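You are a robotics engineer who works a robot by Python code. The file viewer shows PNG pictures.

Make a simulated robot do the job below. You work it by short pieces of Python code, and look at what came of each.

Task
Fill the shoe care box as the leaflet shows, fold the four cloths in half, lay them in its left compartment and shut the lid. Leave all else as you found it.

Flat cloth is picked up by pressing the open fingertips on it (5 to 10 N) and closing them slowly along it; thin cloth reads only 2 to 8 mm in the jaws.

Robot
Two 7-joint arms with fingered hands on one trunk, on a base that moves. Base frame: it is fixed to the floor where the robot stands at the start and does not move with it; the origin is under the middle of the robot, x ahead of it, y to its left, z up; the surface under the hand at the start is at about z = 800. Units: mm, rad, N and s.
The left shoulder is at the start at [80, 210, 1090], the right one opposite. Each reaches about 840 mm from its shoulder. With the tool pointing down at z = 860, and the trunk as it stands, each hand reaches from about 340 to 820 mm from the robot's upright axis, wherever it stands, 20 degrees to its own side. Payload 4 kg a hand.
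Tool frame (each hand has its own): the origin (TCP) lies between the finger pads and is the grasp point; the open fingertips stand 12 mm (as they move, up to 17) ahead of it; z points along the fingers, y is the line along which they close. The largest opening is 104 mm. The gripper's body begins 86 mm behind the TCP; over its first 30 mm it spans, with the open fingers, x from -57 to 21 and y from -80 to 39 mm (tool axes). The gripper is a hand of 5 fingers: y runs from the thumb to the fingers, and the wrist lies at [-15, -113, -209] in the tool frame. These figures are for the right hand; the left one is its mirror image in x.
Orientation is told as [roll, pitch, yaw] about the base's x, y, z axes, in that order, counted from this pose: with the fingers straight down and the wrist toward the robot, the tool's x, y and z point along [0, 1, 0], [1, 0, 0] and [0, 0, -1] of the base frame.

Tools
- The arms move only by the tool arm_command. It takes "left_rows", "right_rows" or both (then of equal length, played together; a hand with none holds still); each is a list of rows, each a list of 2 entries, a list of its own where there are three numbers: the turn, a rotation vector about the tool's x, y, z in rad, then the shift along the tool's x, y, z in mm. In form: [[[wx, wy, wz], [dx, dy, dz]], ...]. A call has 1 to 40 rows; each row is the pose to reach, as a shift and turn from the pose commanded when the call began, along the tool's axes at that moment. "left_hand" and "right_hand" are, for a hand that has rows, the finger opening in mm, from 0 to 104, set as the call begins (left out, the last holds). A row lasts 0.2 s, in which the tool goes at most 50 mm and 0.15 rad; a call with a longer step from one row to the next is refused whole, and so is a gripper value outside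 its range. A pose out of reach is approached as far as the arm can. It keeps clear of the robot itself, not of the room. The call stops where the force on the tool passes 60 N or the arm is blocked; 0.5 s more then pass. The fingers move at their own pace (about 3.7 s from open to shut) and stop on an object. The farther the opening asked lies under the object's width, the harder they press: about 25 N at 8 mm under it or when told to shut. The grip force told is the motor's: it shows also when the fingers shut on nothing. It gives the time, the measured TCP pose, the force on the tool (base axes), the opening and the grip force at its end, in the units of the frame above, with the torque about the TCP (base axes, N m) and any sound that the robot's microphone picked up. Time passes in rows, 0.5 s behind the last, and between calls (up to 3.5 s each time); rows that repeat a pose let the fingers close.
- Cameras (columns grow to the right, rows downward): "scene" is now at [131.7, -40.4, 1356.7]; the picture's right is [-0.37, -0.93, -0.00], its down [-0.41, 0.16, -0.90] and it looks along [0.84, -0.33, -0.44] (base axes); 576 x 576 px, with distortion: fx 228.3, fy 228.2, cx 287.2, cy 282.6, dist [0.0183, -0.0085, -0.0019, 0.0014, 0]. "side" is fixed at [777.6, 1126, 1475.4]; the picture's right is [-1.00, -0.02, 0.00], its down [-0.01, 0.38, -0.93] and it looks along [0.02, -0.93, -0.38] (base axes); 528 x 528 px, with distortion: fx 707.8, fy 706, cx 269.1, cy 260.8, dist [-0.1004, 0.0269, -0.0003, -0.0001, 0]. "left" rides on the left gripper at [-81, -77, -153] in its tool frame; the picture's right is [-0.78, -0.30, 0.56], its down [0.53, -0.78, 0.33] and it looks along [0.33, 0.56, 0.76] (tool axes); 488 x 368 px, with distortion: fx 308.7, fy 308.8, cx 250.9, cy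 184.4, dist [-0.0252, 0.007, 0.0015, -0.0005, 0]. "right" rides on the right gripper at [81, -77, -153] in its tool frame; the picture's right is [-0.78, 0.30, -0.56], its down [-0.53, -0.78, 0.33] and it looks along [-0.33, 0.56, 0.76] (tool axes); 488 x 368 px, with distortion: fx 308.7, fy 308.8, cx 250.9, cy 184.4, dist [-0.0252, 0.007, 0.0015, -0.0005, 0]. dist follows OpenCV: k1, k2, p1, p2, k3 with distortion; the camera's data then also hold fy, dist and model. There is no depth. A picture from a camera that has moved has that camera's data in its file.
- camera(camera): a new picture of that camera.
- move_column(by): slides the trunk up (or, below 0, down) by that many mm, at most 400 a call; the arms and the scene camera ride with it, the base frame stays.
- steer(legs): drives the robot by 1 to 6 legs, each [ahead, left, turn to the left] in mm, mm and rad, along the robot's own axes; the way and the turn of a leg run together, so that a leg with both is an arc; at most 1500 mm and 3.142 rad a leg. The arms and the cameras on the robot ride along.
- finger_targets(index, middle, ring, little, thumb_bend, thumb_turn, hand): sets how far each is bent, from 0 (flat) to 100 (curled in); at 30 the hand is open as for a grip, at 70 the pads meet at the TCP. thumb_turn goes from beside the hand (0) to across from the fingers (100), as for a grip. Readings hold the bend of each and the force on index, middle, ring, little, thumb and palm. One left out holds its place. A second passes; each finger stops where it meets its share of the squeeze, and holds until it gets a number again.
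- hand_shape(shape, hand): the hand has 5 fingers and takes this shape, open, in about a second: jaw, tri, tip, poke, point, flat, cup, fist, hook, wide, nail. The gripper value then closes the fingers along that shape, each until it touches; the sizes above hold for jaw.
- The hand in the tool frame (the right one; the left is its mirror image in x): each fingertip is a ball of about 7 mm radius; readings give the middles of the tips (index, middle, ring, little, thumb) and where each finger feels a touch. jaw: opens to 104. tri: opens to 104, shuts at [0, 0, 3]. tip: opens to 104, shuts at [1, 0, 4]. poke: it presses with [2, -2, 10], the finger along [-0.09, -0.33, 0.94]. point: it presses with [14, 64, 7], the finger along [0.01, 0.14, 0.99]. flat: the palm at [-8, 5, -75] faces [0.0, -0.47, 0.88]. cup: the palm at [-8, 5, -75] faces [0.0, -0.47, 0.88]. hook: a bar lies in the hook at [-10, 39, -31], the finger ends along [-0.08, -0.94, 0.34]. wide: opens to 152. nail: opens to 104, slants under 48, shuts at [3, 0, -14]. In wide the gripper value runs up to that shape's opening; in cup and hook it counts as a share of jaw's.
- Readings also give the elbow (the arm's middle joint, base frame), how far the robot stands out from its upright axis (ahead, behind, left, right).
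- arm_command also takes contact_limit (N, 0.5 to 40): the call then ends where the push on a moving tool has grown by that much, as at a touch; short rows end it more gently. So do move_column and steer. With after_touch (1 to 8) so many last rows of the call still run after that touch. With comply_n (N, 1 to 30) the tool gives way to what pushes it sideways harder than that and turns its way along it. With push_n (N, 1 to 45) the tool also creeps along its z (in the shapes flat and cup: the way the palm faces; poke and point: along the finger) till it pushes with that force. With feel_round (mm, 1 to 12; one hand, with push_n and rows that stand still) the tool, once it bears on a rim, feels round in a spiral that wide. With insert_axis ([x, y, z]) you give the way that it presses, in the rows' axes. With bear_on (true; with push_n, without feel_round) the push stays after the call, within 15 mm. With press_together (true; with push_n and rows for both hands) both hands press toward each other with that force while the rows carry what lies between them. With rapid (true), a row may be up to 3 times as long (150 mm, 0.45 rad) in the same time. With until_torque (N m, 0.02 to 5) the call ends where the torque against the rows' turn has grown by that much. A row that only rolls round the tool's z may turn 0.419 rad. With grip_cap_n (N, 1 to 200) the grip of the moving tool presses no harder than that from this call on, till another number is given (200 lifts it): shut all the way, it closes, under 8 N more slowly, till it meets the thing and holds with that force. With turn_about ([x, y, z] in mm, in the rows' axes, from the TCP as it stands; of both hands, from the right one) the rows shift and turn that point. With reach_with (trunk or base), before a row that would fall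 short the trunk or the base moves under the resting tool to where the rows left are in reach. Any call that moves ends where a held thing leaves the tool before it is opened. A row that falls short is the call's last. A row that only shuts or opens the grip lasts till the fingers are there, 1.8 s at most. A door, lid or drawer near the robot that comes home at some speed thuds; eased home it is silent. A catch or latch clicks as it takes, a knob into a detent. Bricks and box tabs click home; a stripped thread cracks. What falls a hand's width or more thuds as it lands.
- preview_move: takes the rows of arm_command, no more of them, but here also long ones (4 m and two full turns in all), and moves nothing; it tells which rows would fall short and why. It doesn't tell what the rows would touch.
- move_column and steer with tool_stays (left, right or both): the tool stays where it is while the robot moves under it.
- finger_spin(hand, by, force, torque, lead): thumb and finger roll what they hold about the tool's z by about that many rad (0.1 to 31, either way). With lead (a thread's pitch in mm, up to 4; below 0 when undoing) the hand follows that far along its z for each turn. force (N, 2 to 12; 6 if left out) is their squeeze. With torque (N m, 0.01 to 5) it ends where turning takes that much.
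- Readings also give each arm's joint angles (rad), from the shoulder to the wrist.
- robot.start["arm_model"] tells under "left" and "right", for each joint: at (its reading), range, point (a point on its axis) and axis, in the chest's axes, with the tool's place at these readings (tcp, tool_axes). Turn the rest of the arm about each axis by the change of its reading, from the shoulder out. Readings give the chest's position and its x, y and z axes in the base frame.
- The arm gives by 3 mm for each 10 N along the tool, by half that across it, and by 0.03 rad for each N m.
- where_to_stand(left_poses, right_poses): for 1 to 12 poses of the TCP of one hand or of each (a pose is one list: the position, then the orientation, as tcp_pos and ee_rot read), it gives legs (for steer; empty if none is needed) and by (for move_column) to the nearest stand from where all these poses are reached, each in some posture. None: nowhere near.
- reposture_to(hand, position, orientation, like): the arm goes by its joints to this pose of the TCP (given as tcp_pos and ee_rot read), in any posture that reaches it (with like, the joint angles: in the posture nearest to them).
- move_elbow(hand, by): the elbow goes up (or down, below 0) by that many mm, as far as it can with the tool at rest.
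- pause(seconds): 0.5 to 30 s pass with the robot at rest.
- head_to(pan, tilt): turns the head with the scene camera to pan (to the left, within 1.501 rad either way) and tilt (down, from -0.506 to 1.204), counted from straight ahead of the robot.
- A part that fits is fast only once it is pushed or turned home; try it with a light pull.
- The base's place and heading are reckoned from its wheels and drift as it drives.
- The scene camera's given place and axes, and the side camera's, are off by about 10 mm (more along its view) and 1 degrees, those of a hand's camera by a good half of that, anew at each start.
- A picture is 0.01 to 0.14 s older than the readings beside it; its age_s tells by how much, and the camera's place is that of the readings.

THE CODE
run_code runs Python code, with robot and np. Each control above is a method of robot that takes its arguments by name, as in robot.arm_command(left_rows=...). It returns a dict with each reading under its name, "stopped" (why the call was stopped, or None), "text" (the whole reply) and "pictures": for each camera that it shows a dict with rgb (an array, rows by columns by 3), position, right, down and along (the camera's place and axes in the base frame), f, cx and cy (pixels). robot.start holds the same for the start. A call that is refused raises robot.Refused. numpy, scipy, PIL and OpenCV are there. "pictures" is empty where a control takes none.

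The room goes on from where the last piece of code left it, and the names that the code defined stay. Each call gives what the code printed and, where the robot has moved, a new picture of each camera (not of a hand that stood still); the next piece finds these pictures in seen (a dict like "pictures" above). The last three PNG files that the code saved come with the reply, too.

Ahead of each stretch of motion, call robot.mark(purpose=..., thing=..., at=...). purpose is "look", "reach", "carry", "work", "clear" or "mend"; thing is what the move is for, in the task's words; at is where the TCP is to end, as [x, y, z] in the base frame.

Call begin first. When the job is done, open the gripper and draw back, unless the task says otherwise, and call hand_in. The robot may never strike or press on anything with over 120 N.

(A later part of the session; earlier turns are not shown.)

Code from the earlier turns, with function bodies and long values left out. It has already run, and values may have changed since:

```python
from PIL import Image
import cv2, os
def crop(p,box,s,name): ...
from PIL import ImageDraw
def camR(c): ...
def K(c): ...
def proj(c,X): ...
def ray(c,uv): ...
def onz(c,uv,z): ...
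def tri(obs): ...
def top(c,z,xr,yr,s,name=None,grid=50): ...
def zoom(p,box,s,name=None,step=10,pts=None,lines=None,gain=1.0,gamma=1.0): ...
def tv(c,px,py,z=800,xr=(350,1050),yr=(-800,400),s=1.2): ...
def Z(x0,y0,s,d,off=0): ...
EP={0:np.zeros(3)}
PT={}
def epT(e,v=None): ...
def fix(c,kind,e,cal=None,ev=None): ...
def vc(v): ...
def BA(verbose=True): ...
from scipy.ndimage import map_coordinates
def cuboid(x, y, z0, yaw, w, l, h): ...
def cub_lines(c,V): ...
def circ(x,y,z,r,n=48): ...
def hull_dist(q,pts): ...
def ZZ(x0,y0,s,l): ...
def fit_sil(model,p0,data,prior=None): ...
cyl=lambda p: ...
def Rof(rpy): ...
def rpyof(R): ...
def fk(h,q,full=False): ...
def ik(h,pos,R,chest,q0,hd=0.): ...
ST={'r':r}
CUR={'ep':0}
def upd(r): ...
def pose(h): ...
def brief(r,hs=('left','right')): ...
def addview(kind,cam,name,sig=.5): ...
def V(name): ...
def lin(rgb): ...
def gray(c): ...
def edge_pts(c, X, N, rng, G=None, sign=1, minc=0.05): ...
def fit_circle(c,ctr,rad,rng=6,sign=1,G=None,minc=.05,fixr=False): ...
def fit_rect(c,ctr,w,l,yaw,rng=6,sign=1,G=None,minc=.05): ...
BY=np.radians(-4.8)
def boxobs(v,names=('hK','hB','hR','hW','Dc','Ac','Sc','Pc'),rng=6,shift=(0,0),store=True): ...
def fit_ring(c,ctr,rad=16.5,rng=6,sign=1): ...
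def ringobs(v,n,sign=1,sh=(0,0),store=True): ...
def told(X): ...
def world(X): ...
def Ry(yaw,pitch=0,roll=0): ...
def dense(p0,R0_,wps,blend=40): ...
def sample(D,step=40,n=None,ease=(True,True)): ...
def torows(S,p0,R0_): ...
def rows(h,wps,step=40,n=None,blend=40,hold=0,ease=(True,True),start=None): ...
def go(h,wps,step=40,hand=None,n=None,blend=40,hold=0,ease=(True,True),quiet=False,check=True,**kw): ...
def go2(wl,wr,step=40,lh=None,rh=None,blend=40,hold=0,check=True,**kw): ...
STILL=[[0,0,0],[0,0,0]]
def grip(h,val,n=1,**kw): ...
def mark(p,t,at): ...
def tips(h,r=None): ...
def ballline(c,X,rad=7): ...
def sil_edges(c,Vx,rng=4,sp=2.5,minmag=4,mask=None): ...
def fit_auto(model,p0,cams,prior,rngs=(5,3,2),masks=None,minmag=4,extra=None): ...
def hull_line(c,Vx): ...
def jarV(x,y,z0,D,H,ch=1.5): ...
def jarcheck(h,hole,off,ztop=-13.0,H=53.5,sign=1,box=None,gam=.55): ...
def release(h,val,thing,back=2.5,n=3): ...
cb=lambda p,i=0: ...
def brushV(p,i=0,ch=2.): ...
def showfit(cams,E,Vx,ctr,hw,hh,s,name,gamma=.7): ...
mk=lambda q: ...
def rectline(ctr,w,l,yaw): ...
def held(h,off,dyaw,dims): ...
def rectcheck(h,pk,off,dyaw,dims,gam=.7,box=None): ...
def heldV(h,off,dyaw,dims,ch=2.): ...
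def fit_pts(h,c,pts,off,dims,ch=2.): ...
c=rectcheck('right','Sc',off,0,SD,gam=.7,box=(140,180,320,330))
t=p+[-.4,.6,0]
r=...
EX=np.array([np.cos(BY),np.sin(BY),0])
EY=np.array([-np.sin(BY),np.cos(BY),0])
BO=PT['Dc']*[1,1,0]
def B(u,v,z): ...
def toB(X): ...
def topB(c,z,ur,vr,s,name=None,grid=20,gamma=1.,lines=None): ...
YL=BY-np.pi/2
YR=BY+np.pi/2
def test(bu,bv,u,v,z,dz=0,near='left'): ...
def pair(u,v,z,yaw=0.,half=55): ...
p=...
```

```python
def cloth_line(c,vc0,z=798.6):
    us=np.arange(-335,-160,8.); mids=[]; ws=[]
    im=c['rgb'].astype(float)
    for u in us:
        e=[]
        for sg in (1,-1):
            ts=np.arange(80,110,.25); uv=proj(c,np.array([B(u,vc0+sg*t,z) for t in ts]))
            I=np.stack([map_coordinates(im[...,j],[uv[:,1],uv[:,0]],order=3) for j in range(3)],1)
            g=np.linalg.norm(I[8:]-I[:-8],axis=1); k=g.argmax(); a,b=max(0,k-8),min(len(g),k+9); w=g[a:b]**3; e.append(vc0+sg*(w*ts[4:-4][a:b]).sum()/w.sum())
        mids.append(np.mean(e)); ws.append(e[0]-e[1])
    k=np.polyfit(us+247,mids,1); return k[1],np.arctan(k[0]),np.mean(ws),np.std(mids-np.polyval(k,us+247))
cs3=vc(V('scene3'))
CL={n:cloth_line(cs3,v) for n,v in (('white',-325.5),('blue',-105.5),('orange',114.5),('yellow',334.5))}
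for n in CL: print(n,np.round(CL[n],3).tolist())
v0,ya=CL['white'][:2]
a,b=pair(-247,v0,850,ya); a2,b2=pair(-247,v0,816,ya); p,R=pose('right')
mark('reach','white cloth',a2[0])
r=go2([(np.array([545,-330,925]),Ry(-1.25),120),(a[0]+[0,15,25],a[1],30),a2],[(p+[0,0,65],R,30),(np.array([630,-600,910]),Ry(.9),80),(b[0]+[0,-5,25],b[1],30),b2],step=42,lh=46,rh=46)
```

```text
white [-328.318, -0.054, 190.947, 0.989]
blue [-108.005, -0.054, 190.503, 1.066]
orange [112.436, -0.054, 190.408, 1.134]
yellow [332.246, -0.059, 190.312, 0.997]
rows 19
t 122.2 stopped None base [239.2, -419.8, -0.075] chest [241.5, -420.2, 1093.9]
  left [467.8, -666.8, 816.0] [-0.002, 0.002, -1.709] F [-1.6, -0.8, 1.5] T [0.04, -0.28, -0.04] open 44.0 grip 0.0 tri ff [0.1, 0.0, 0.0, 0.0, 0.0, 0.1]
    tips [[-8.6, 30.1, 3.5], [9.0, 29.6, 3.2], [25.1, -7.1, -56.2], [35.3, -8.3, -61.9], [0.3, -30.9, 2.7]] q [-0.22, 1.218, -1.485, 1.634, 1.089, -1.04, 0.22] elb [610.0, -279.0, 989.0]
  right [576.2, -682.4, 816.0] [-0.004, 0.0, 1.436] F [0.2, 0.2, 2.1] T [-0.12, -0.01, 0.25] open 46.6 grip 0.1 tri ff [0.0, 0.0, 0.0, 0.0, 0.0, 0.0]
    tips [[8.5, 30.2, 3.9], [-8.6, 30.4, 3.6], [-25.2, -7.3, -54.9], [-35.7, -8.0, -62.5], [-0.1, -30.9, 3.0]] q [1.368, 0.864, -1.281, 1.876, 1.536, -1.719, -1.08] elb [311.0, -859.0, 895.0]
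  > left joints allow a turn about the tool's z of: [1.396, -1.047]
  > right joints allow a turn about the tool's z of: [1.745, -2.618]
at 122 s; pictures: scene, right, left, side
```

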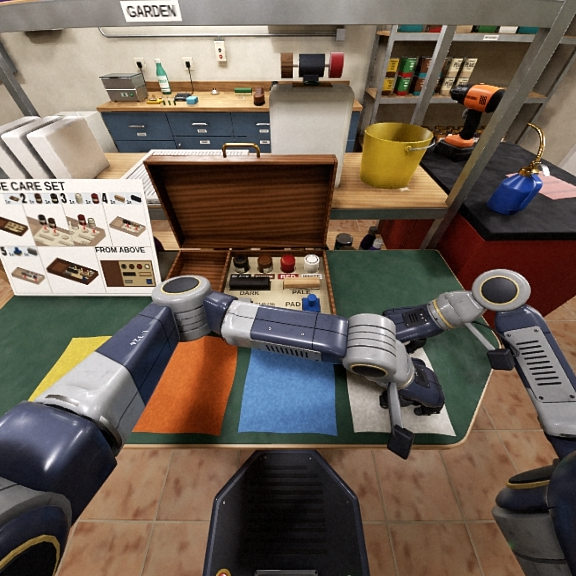

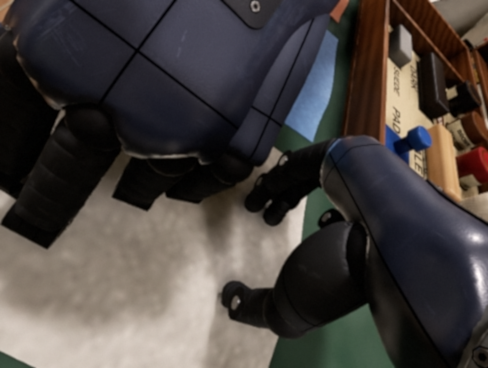

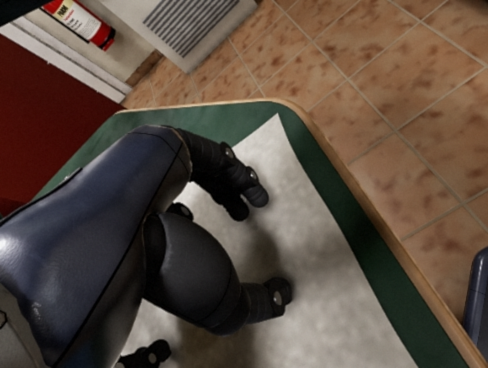

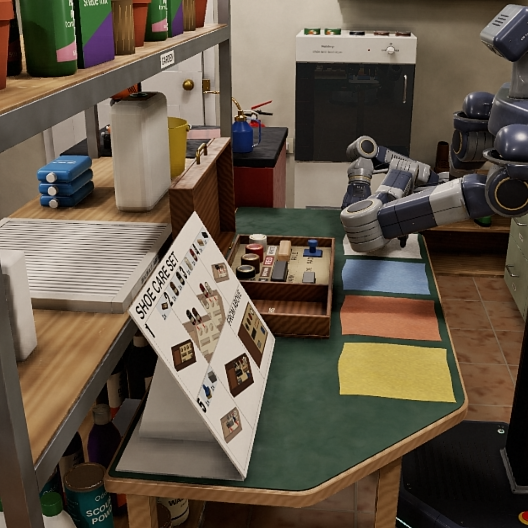

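```python
def both(n,lh=None,rh=None,**kw):
    a=dict(left_rows=[STILL]*n,right_rows=[STILL]*n)
    if lh is not None: a['left_hand']=lh
    if rh is not None: a['right_hand']=rh
    r=upd(robot.arm_command(**a,**kw)); brief(r); return r
mark('work','white cloth',a2[0]-[0,0,6])
r=both(4,push_n=7)
```

```text
t 123.5 stopped None base [239.2, -419.8, -0.075] chest [241.3, -420.0, 1094.0]
  left [467.4, -667.1, 811.7] [0.0, -0.002, -1.709] F [-0.5, -0.2, 3.1] T [-0.14, -0.09, -0.05] open 45.2 grip 0.1 tri ff [0.0, 0.0, 0.0, 0.0, 0.0, 0.0]
    tips [[-8.6, 30.1, 3.5], [9.0, 29.6, 3.2], [25.1, -7.1, -56.2], [35.3, -8.3, -61.9], [0.3, -30.9, 2.7]] q [-0.218, 1.208, -1.491, 1.63, 1.077, -1.03, 0.218] elb [609.0, -279.0, 986.0]
  right [575.8, -681.9, 812.1] [-0.004, -0.002, 1.435] F [0.5, 0.3, 3.7] T [-0.06, 0.03, 0.19] open 46.8 grip 0.1 tri ff [0.0, 0.1, 0.0, 0.1, 0.0, 0.0]
    tips [[8.5, 30.2, 3.9], [-8.6, 30.4, 3.6], [-25.2, -7.3, -54.9], [-35.7, -8.0, -62.5], [-0.1, -30.9, 3.0]] q [1.375, 0.853, -1.292, 1.874, 1.525, -1.716, -1.091] elb [309.0, -857.0, 893.0]
  > left joints allow a turn about the tool's z of: [1.396, -1.047]
  > right joints allow a turn about the tool's z of: [1.745, -2.618]
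at 124 s; pictures: scene, right, left, side
```

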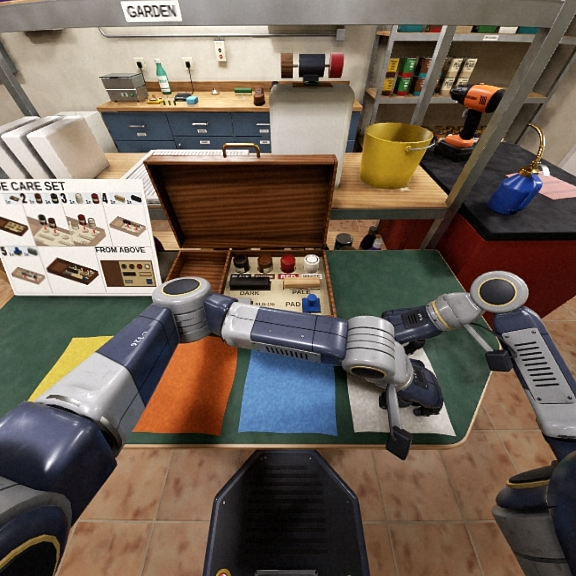

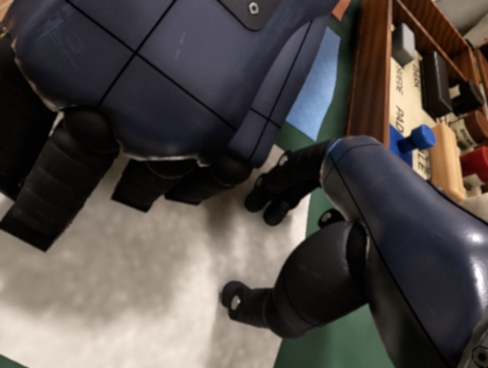

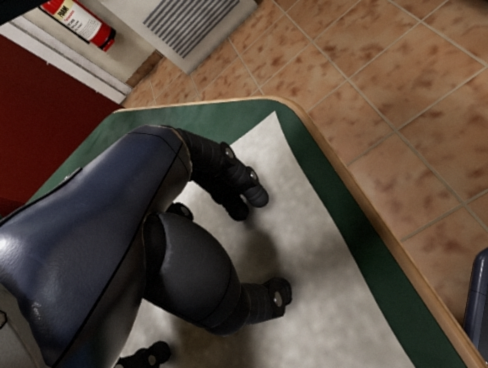

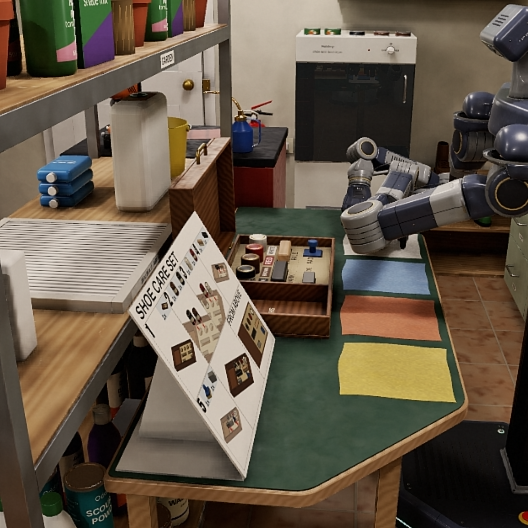

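```python
r=both(5,push_n=10)
```

```text
t 125.0 stopped None base [239.2, -419.8, -0.075] chest [240.5, -419.1, 1094.0]
  left [467.1, -667.3, 811.5] [0.0, -0.004, -1.709] F [-0.6, 0.0, 9.3] T [-0.09, -0.09, -0.1] open 46.2 grip 0.0 tri ff [0.1, 0.0, 0.0, 0.0, 0.0, 0.0]
    tips [[-8.6, 30.1, 3.5], [9.0, 29.6, 3.2], [25.1, -7.1, -56.2], [35.3, -8.3, -61.9], [0.3, -30.9, 2.7]] q [-0.22, 1.206, -1.491, 1.625, 1.079, -1.028, 0.215] elb [609.0, -279.0, 985.0]
  right [575.8, -681.5, 812.2] [-0.004, 0.002, 1.435] F [0.5, 0.6, 10.0] T [-0.26, 0.0, 0.04] open 45.6 grip 0.1 tri ff [0.0, 0.0, 0.1, 0.0, 0.0, 0.0]
    tips [[8.5, 30.2, 3.9], [-9.1, 29.9, 3.5], [-25.2, -7.3, -54.9], [-35.7, -8.0, -62.5], [-0.1, -30.9, 3.0]] q [1.374, 0.853, -1.292, 1.873, 1.522, -1.716, -1.089] elb [309.0, -857.0, 892.0]
  > left joints allow a turn about the tool's z of: [1.396, -1.047]
  > right joints allow a turn about the tool's z of: [1.745, -2.618]
at 125 s; pictures: scene, side
```

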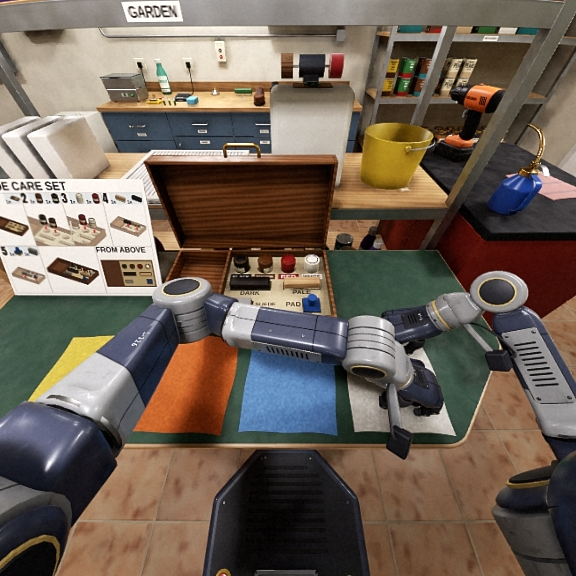

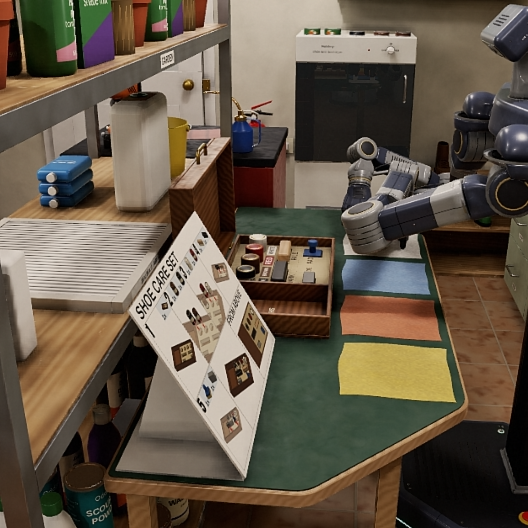

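```python
r=both(10,lh=0,rh=0,push_n=8,grip_cap_n=25)
```

```text
t 128.0 stopped stopped in row 4 (right hand): the held thing left the tool; the commanded pose is now the measured one base [239.2, -419.8, -0.075] chest [241.1, -420.0, 1094.0]
  left [468.6, -668.8, 810.4] [-0.004, -0.005, -1.707] F [-1.7, 0.6, 3.6] T [-0.01, -0.28, -0.04] open 0.8 grip 24.7 tri ff [0.0, 0.1, 0.0, 0.0, 0.0, 0.0]
    tips [[-6.5, 1.3, 3.4], [8.9, -1.0, -4.5], [24.9, -4.1, -66.6], [36.6, -4.2, -70.4], [0.0, 7.2, -3.7]] q [-0.218, 1.201, -1.489, 1.621, 1.079, -1.025, 0.209] elb [608.0, -279.0, 984.0]
  right [576.6, -682.4, 811.7] [-0.005, -0.002, 1.435] F [1.7, -2.3, 7.8] T [0.02, 0.03, 0.02] open 0.0 grip 0.0 tri ff [0.0, 0.0, 0.1, 0.0, 0.0, 0.0]
    tips [[8.4, 3.3, 2.9], [-9.4, -3.7, 2.4], [-24.7, -7.0, -55.2], [-36.1, -9.7, -62.2], [2.0, -5.9, 2.2]] q [1.374, 0.85, -1.29, 1.871, 1.522, -1.716, -1.093] elb [309.0, -857.0, 892.0]
  > left joints allow a turn about the tool's z of: [1.396, -1.047]
  > right joints allow a turn about the tool's z of: [1.571, -2.618]
  > stopped in row 4 (right hand): the held thing left the tool; the commanded pose is now the measured one
at 128 s; pictures: scene, right, left, side
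```

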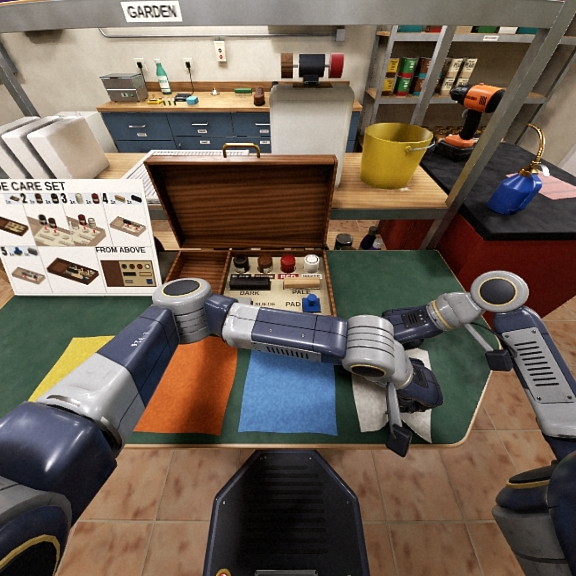

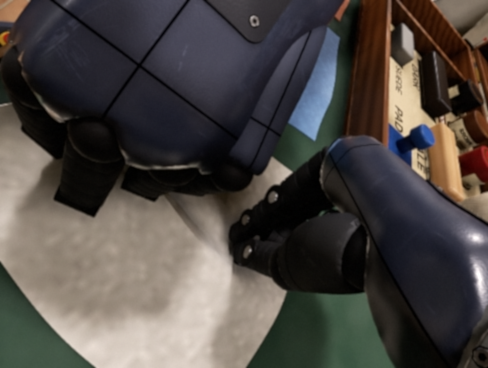

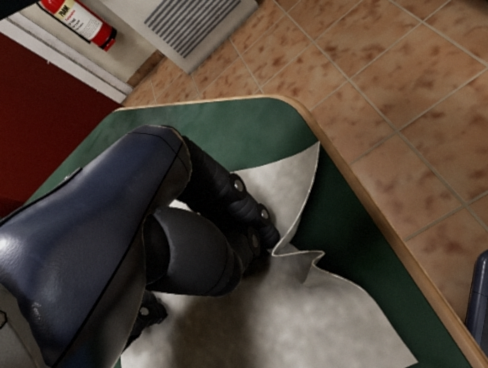

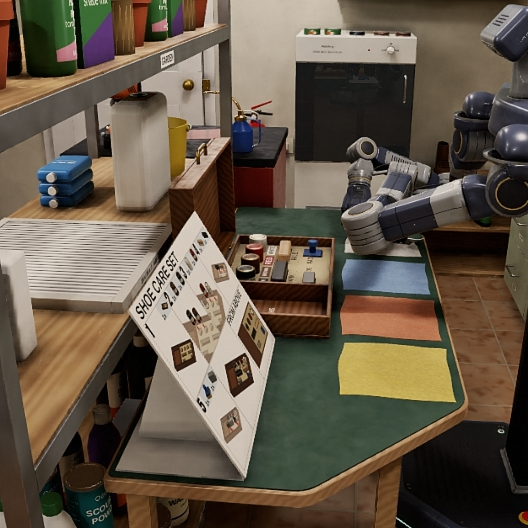

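```python
zoom(seen['left'],(100,110,440,368),4,'a.png',step=0,gamma=.6)
zoom(seen['right'],(60,110,400,368),4,'b.png',step=0,gamma=.6)
zoom(seen['scene'],(330,320,480,460),7,'c.png',step=0,gamma=.7)
print(r['left_bend'],r['right_bend'])
```

```text
[72.0, 74.0, 100.0, 100.0, 75.0, 100.0] [71.0, 73.0, 95.0, 96.0, 71.0, 100.0]
at 128 s; pictures: a.png, b.png, c.png
```

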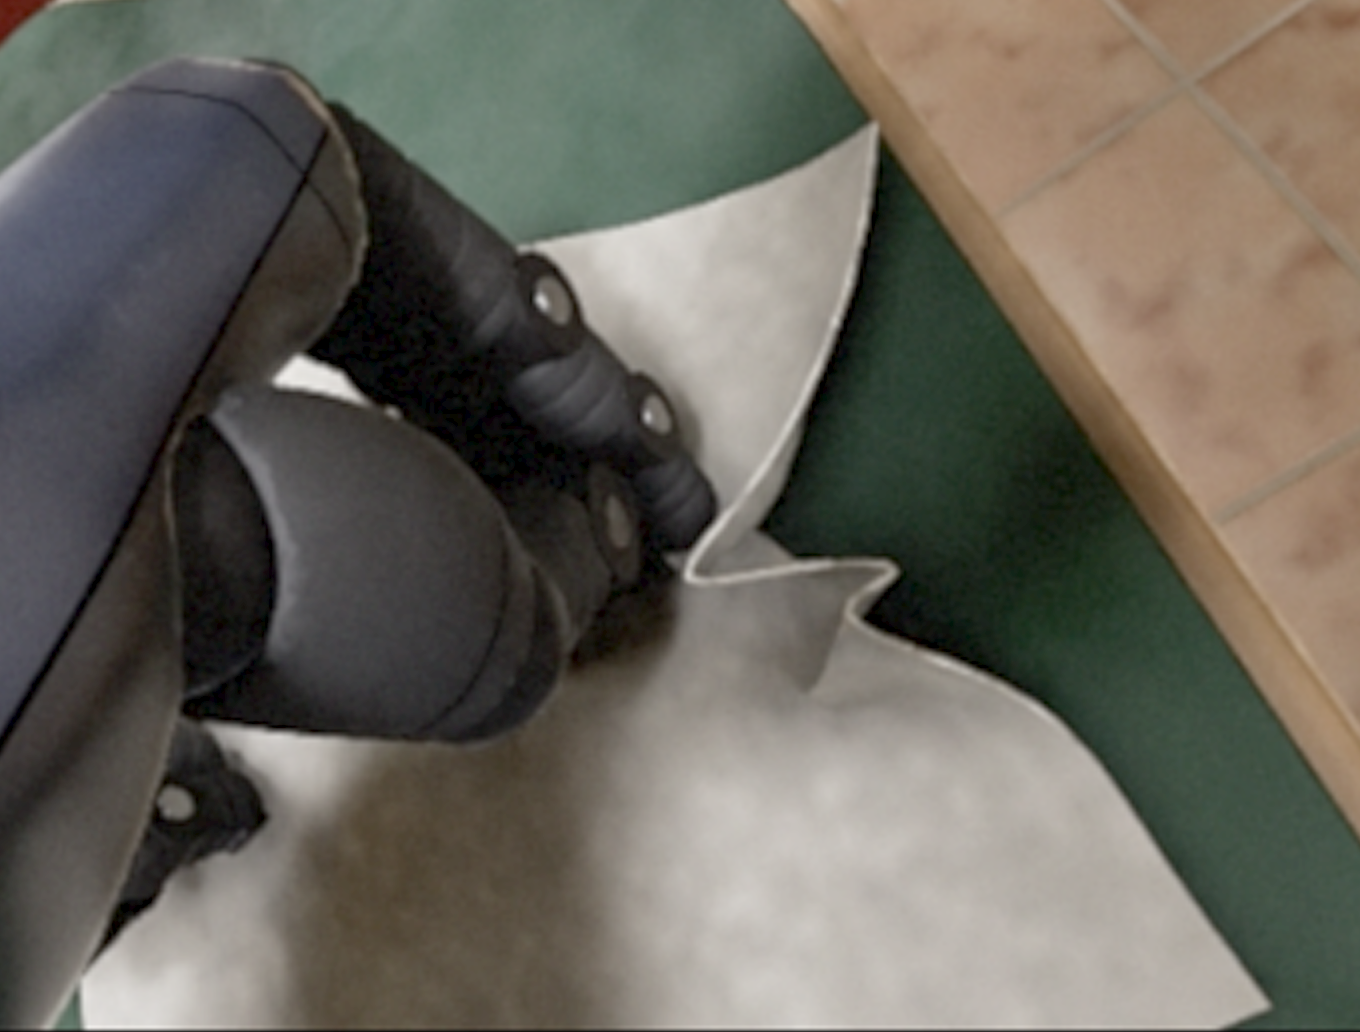

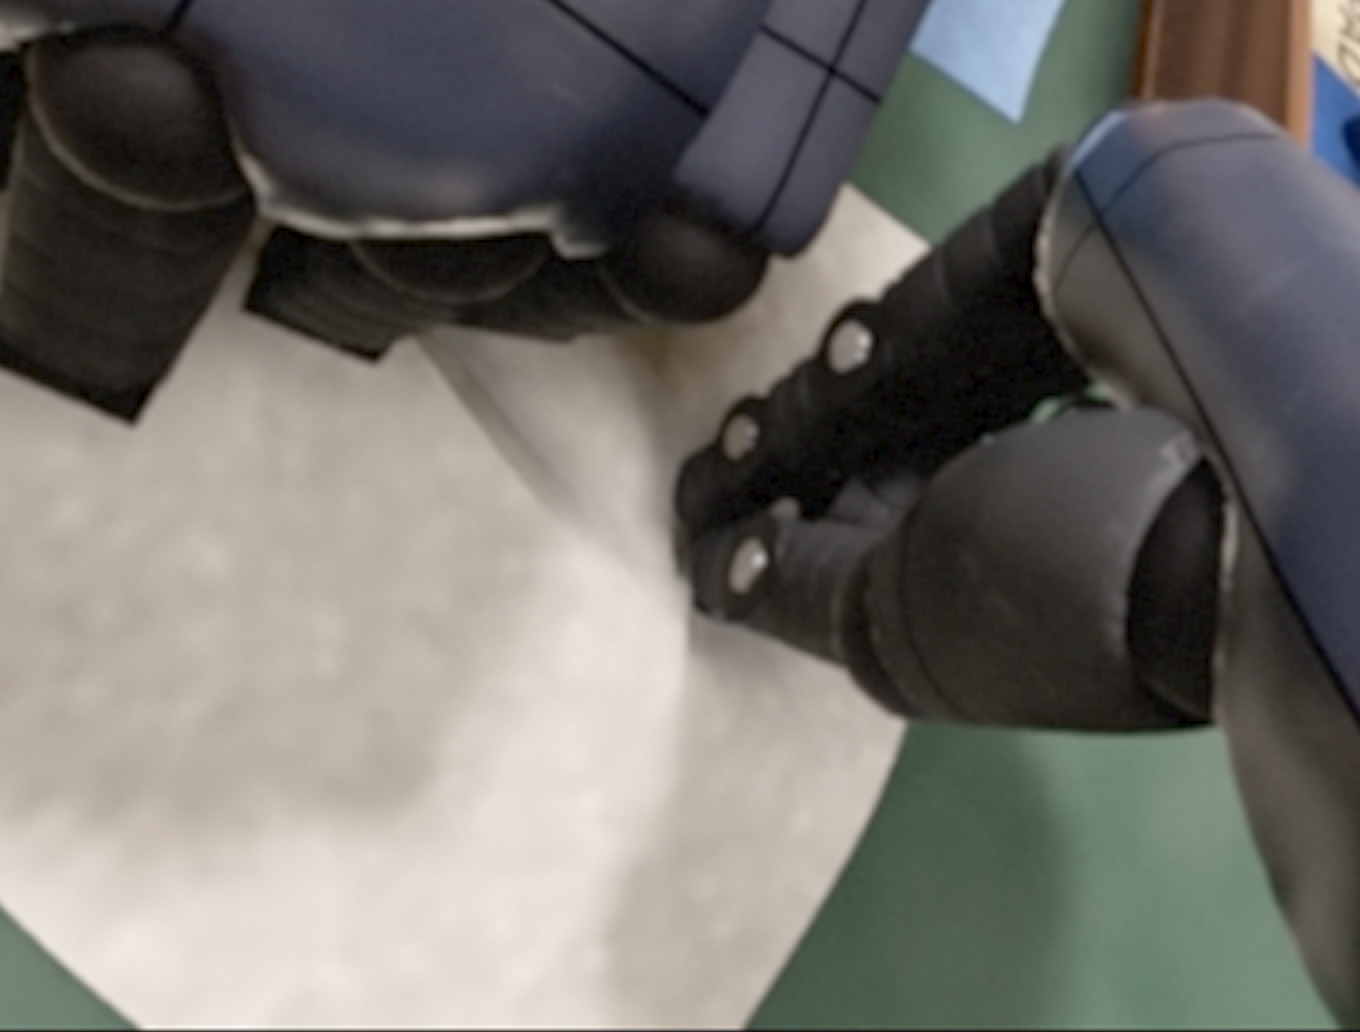

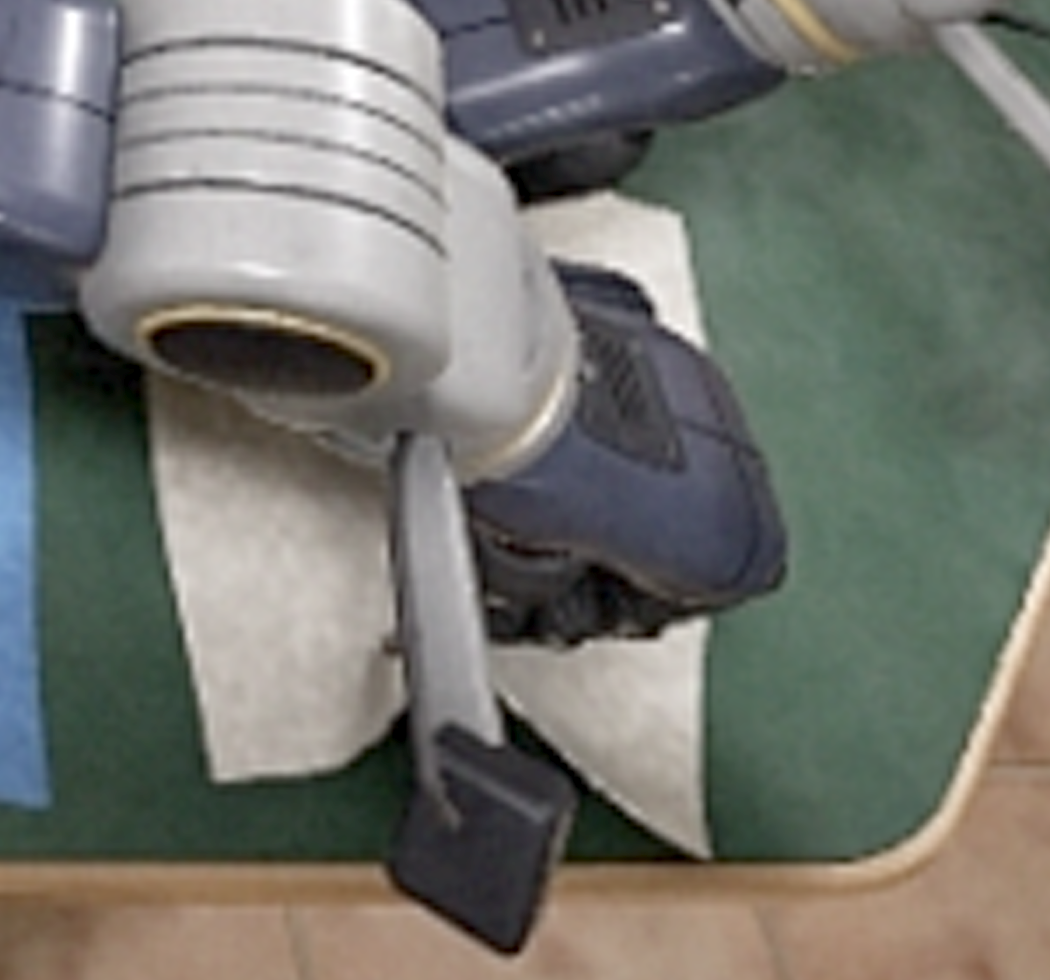

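```python
def lift2(dz,step=10,pre=0,**kw):
    n=int(np.ceil(dz/step)); rr=[STILL]*pre+[[[0,0,0],[0,0,-dz*(i+1)/n]] for i in range(n)]
    r=upd(robot.arm_command(left_rows=rr,right_rows=rr,**kw)); brief(r); return r
mark('work','white cloth',a2[0]+[0,0,30])
r=lift2(35,pre=1,right_hand=0,grip_cap_n=10)
```

```text
t 129.8 stopped None base [239.2, -419.7, -0.075] chest [241.5, -420.2, 1093.9]
  left [469.3, -668.9, 845.5] [-0.002, -0.004, -1.707] F [-0.8, -1.3, -1.5] T [0.15, -0.26, -0.28] open 0.0 grip 2.6 tri ff [0.0, 0.1, 0.0, 0.0, 0.1, 0.1]
    tips [[-9.1, 0.7, 2.8], [9.8, -5.6, -3.7], [24.9, -4.1, -66.6], [36.6, -4.2, -70.4], [-1.0, 5.8, -2.1]] q [-0.23, 1.262, -1.421, 1.644, 1.134, -1.098, 0.222] elb [613.0, -284.0, 1000.0]
  right [576.0, -682.2, 844.6] [-0.004, 0.0, 1.436] F [0.2, -0.3, 0.6] T [-0.02, 0.02, 0.15] open 0.0 grip 2.8 tri ff [0.1, 0.0, 0.1, 0.0, 0.1, 0.0]
    tips [[9.3, 4.2, 5.2], [-9.3, -2.0, 0.8], [-25.2, -7.3, -58.1], [-37.2, -7.5, -63.8], [1.5, -1.8, 2.3]] q [1.326, 0.916, -1.203, 1.897, 1.6, -1.756, -1.011] elb [322.0, -868.0, 906.0]
  > left joints allow a turn about the tool's z of: [1.396, -1.047]
  > right joints allow a turn about the tool's z of: [1.571, -2.618]
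at 130 s; pictures: scene, right, left, side
```

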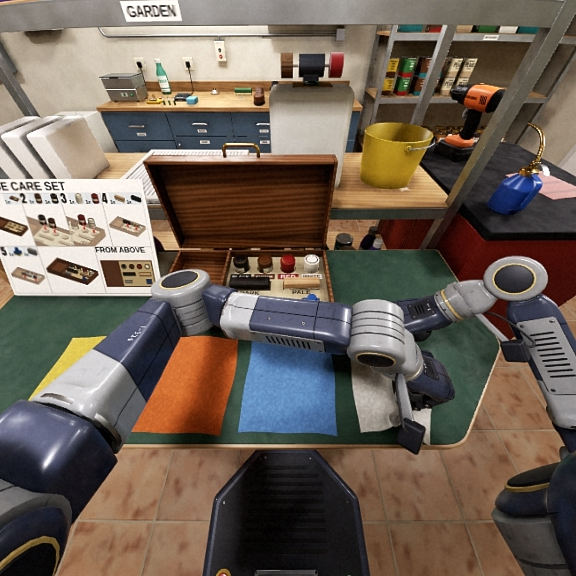

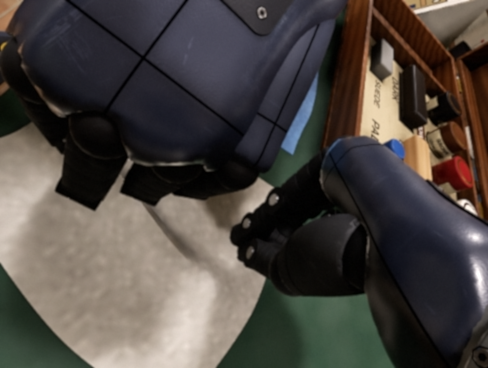

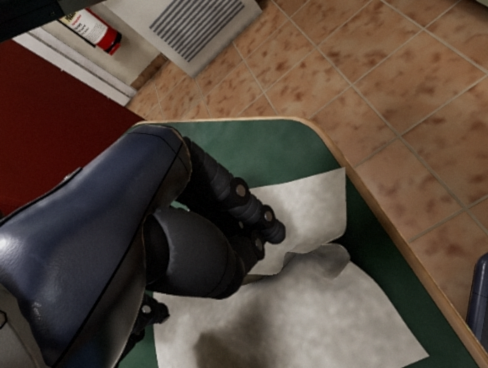

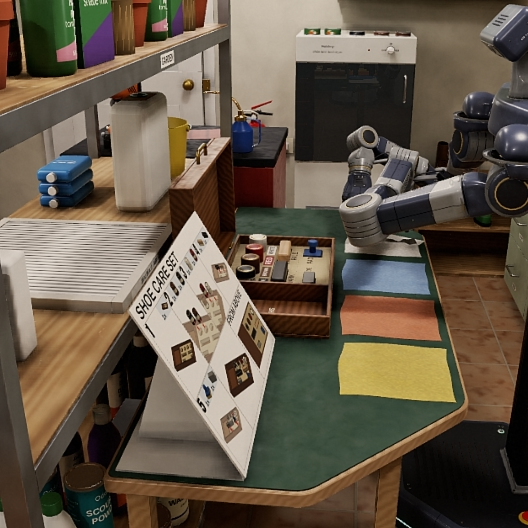

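```python
def cams_now(ks=('scene','left','right','side')):
    return {k:fix(robot.camera(camera=k)['pictures'][k],k,CUR['ep']) for k in ks}
def sheet(ims,name,cols=2):
    ims=[np.array(i) for i in ims]
    while len(ims)%cols: ims.append(ims[0]*0)
    Image.fromarray(np.vstack([np.hstack(ims[i:i+cols]) for i in range(0,len(ims),cols)])).save(name)
cn=cams_now()
sheet([topB(cn[k],799,(-380,-120),(-450,-200),2.6,gamma=.7) for k in cn],'a.png')
zoom(cn['left'],(130,150,450,368),4,'b.png',step=0,gamma=.7)
zoom(cn['side'],(330,200,440,270),10,'c.png',step=0,gamma=.8)
```

```text
at 131 s; pictures: a.png, b.png, c.png
```

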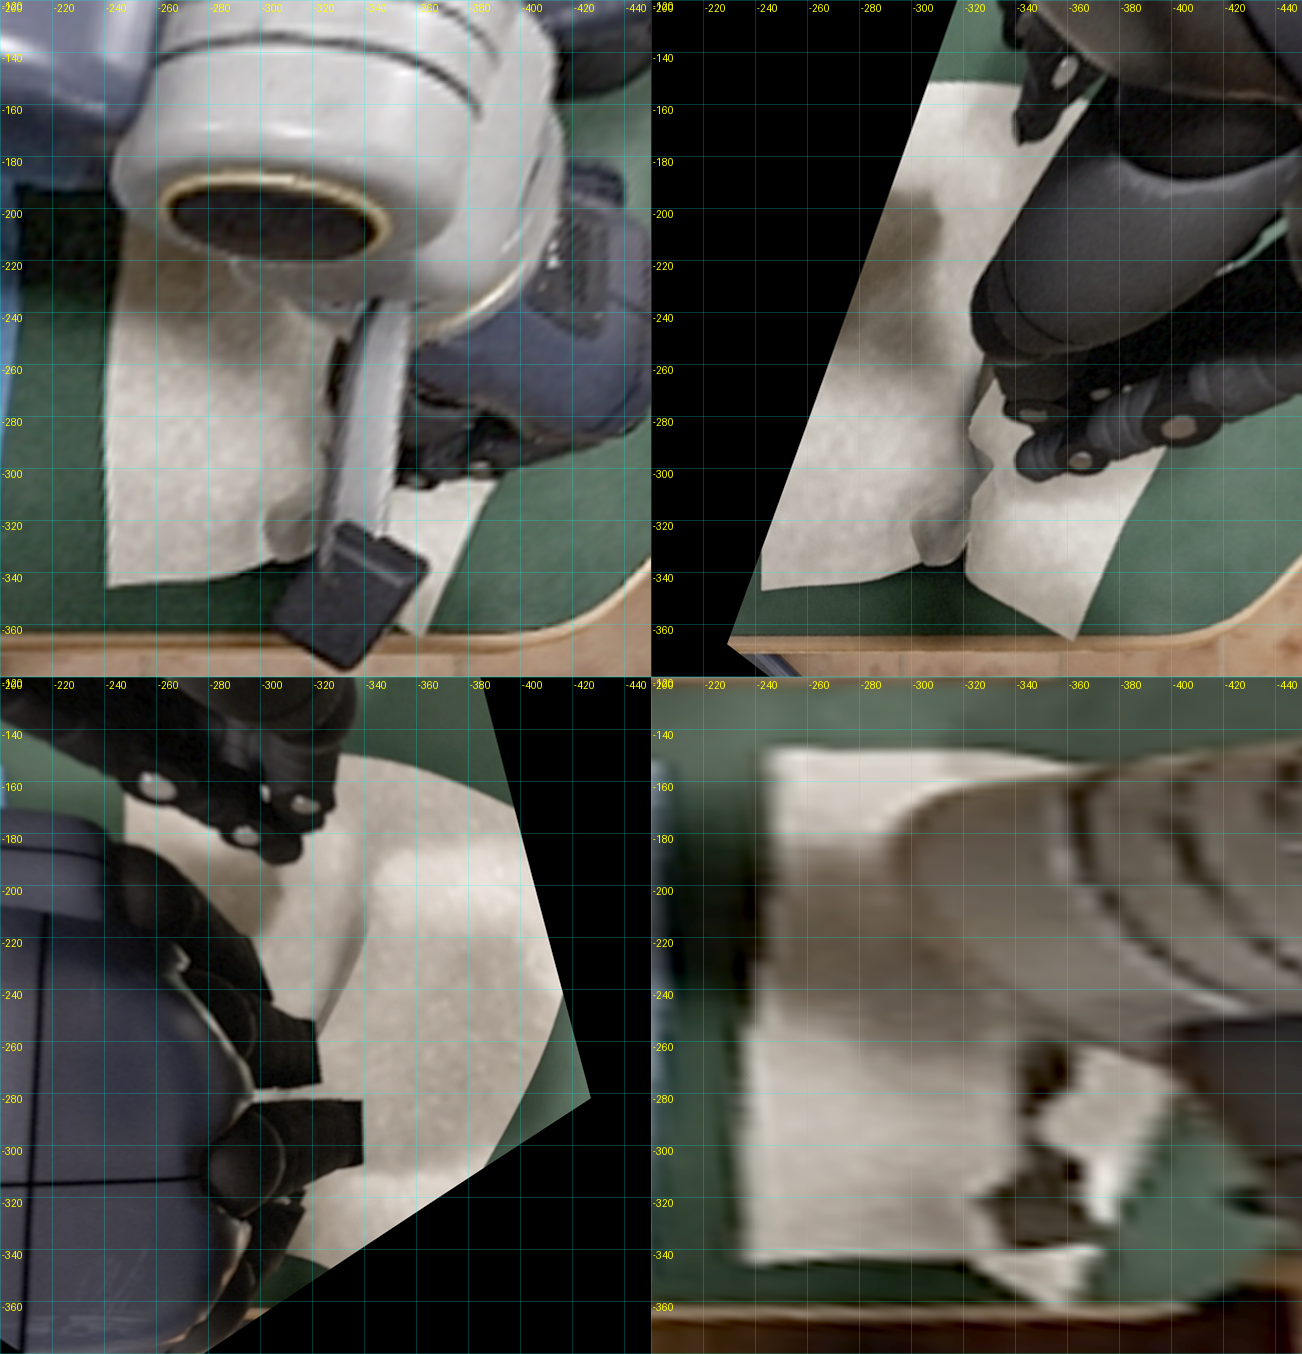

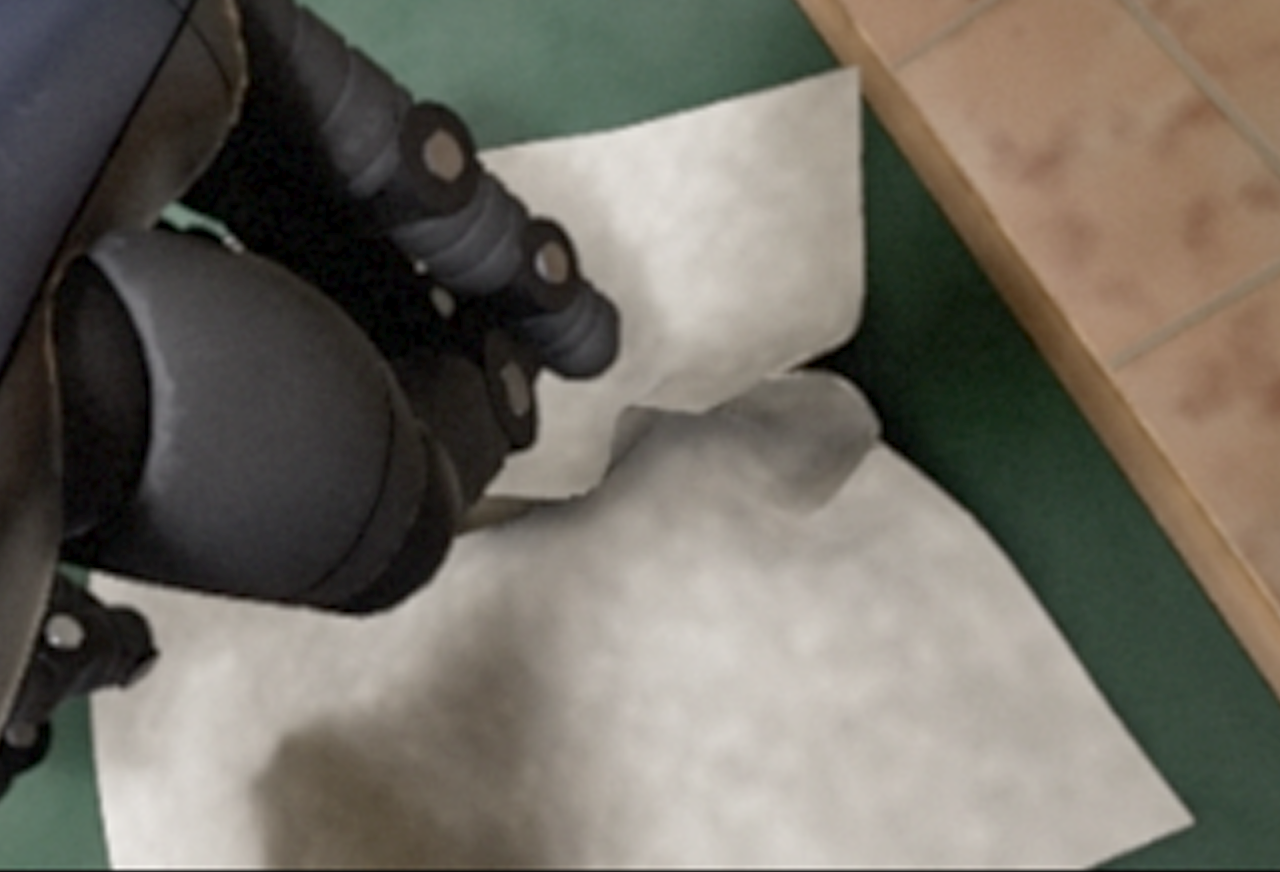

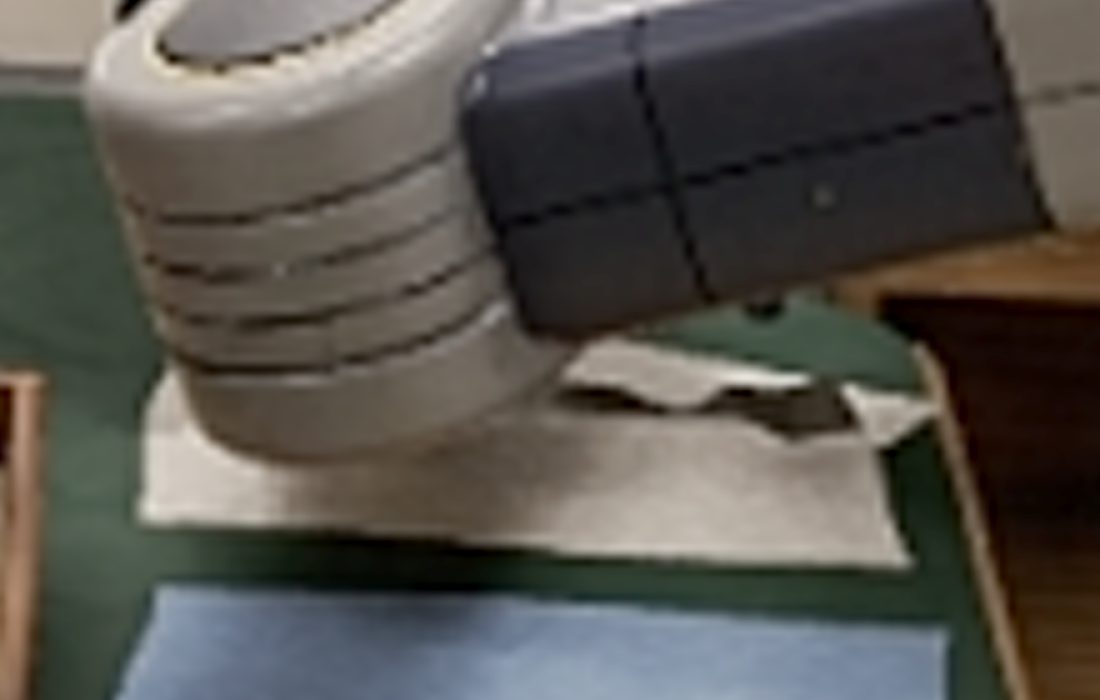

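```python
TN=told(B(-300,-316,815)); TF=told(B(-192,-330,815))
mark('mend','white cloth',TN)
r=upd(robot.hand_shape(shape='jaw',hand='left')); r=upd(robot.hand_shape(shape='jaw',hand='right'))
r=go2([(TN,Ry(YL-.1))],[(TF,Ry(YR-.1))],step=8,lh=66,rh=72)
r=both(5,push_n=9)
```

```text
rows 7
t 134.5 stopped None base [239.2, -419.8, -0.075] chest [241.5, -420.1, 1093.9]
  left [471.1, -657.3, 815.0] [0.0, 0.002, -1.756] F [-0.9, -1.3, 1.5] T [0.13, -0.21, -0.14] open 65.2 grip 0.1 jaw ff [0.0, 0.0, 0.0, 0.0, 0.1, 0.0]
    tips [[-5.8, 39.4, 3.9], [11.2, 39.9, 3.4], [26.4, 41.3, -0.5], [43.0, 41.4, -12.3], [0.3, -41.1, 2.2]] q [-0.182, 1.208, -1.484, 1.648, 1.127, -1.038, 0.136] elb [611.0, -269.0, 986.0]
  right [577.3, -680.7, 815.0] [-0.002, 0.0, 1.389] F [-0.1, -0.4, 2.0] T [-0.06, 0.08, 0.09] open 72.0 grip 0.0 jaw ff [0.1, 0.1, 0.1, 0.0, 0.0, 0.1]
    tips [[6.9, 43.4, 4.4], [-11.0, 44.4, 3.7], [-27.6, 43.9, -0.2], [-42.7, 44.0, -13.0], [0.0, -44.0, 3.5]] q [1.375, 0.836, -1.274, 1.894, 1.503, -1.716, -1.042] elb [308.0, -854.0, 889.0]
  > left joints allow a turn about the tool's z of: [1.571, -1.222]
  > right joints allow a turn about the tool's z of: [1.745, -2.618]
t 136.0 stopped None base [239.2, -419.8, -0.075] chest [240.5, -419.3, 1094.1]
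  left [470.3, -658.1, 811.6] [0.002, -0.004, -1.756] F [-0.2, -0.4, 10.8] T [0.03, -0.1, -0.13] open 68.0 grip 0.0 jaw ff [0.0, 0.0, 0.1, 0.0, 0.0, 0.0]
    tips [[-5.8, 39.4, 3.9], [11.0, 39.0, 4.5], [26.4, 41.3, -0.5], [43.0, 41.4, -12.3], [0.3, -41.1, 2.2]] q [-0.183, 1.196, -1.489, 1.642, 1.117, -1.028, 0.134] elb [610.0, -269.0, 983.0]
  right [576.8, -680.1, 811.6] [-0.005, -0.007, 1.388] F [1.3, 0.0, 9.0] T [0.03, 0.08, 0.11] open 72.0 grip 0.0 jaw ff [0.0, 0.0, 0.1, 0.0, 0.0, 0.1]
    tips [[6.9, 43.4, 4.4], [-11.5, 43.0, 3.1], [-27.6, 43.9, -0.2], [-42.7, 44.0, -13.0], [0.0, -44.0, 3.5]] q [1.386, 0.824, -1.283, 1.888, 1.496, -1.71, -1.058] elb [306.0, -851.0, 886.0]
  > left joints allow a turn about the tool's z of: [1.571, -1.222]
  > right joints allow a turn about the tool's z of: [1.745, -2.618]
at 136 s; pictures: scene, right, left, side
```

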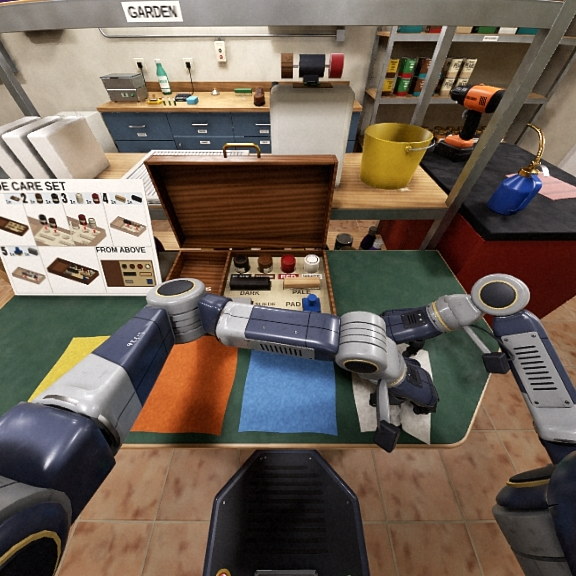

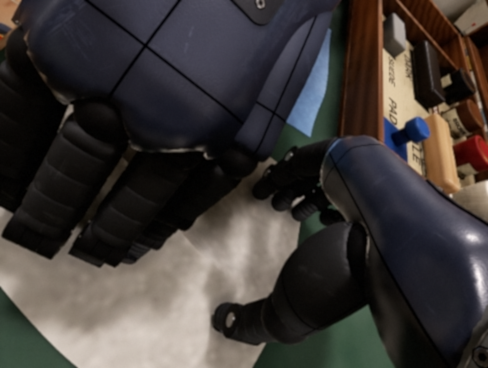

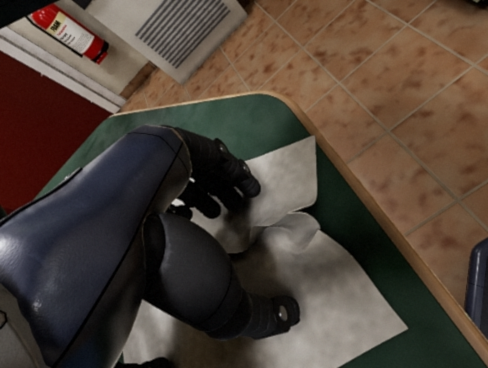

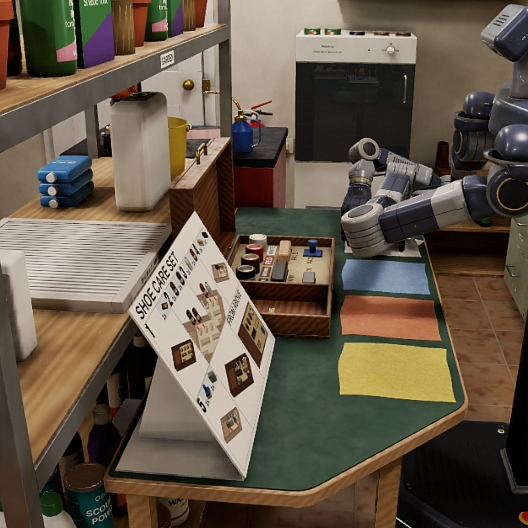

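```python
mark('work','white cloth',TN-[0,0,3])
r=both(2,lh=30,rh=30,push_n=8,grip_cap_n=20)
cn=cams_now()
sheet([zoom(cn['left'],(130,130,430,368),2.6,step=0,gamma=.6),zoom(cn['right'],(80,130,380,368),2.6,step=0,gamma=.6)],'a.png')
sheet([topB(cn[k],799,(-380,-120),(-450,-200),2.2,gamma=.7) for k in cn],'b.png')
```

```text
t 138.5 stopped None base [239.2, -419.8, -0.075] chest [240.6, -419.4, 1094.1]
  left [470.2, -659.3, 810.7] [0.004, -0.014, -1.756] F [-1.5, -3.8, 10.6] T [0.15, -0.34, -0.16] open 19.4 grip 1.1 jaw ff [0.1, 0.0, 0.1, 0.1, 0.1, 0.0]
    tips [[-6.0, 7.9, 3.0], [11.3, 22.0, 3.0], [26.3, 11.6, 0.0], [43.3, 12.4, -12.1], [0.2, -12.4, 1.1]] q [-0.18, 1.189, -1.491, 1.644, 1.108, -1.019, 0.133] elb [609.0, -268.0, 981.0]
  right [577.0, -680.1, 810.8] [-0.005, -0.003, 1.387] F [0.3, 0.5, 10.1] T [0.09, -0.1, 0.04] open 20.2 grip 0.9 jaw ff [0.1, 0.0, 0.1, 0.1, 0.9, 0.1]
    tips [[5.9, 9.6, 2.9], [-10.2, 17.0, 2.0], [-28.3, 10.2, 0.0], [-42.0, 11.8, -12.1], [1.1, -12.7, 0.7]] q [1.386, 0.822, -1.285, 1.888, 1.491, -1.71, -1.058] elb [306.0, -851.0, 886.0]
  > right_touch: [-, -, -, -, [4.3, -14.9, 10.7]]
  > left joints allow a turn about the tool's z of: [1.571, -1.222]
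  > right joints allow a turn about the tool's z of: [1.745, -2.618]
at 139 s; pictures: scene, right, left, side, a.png, b.png
```

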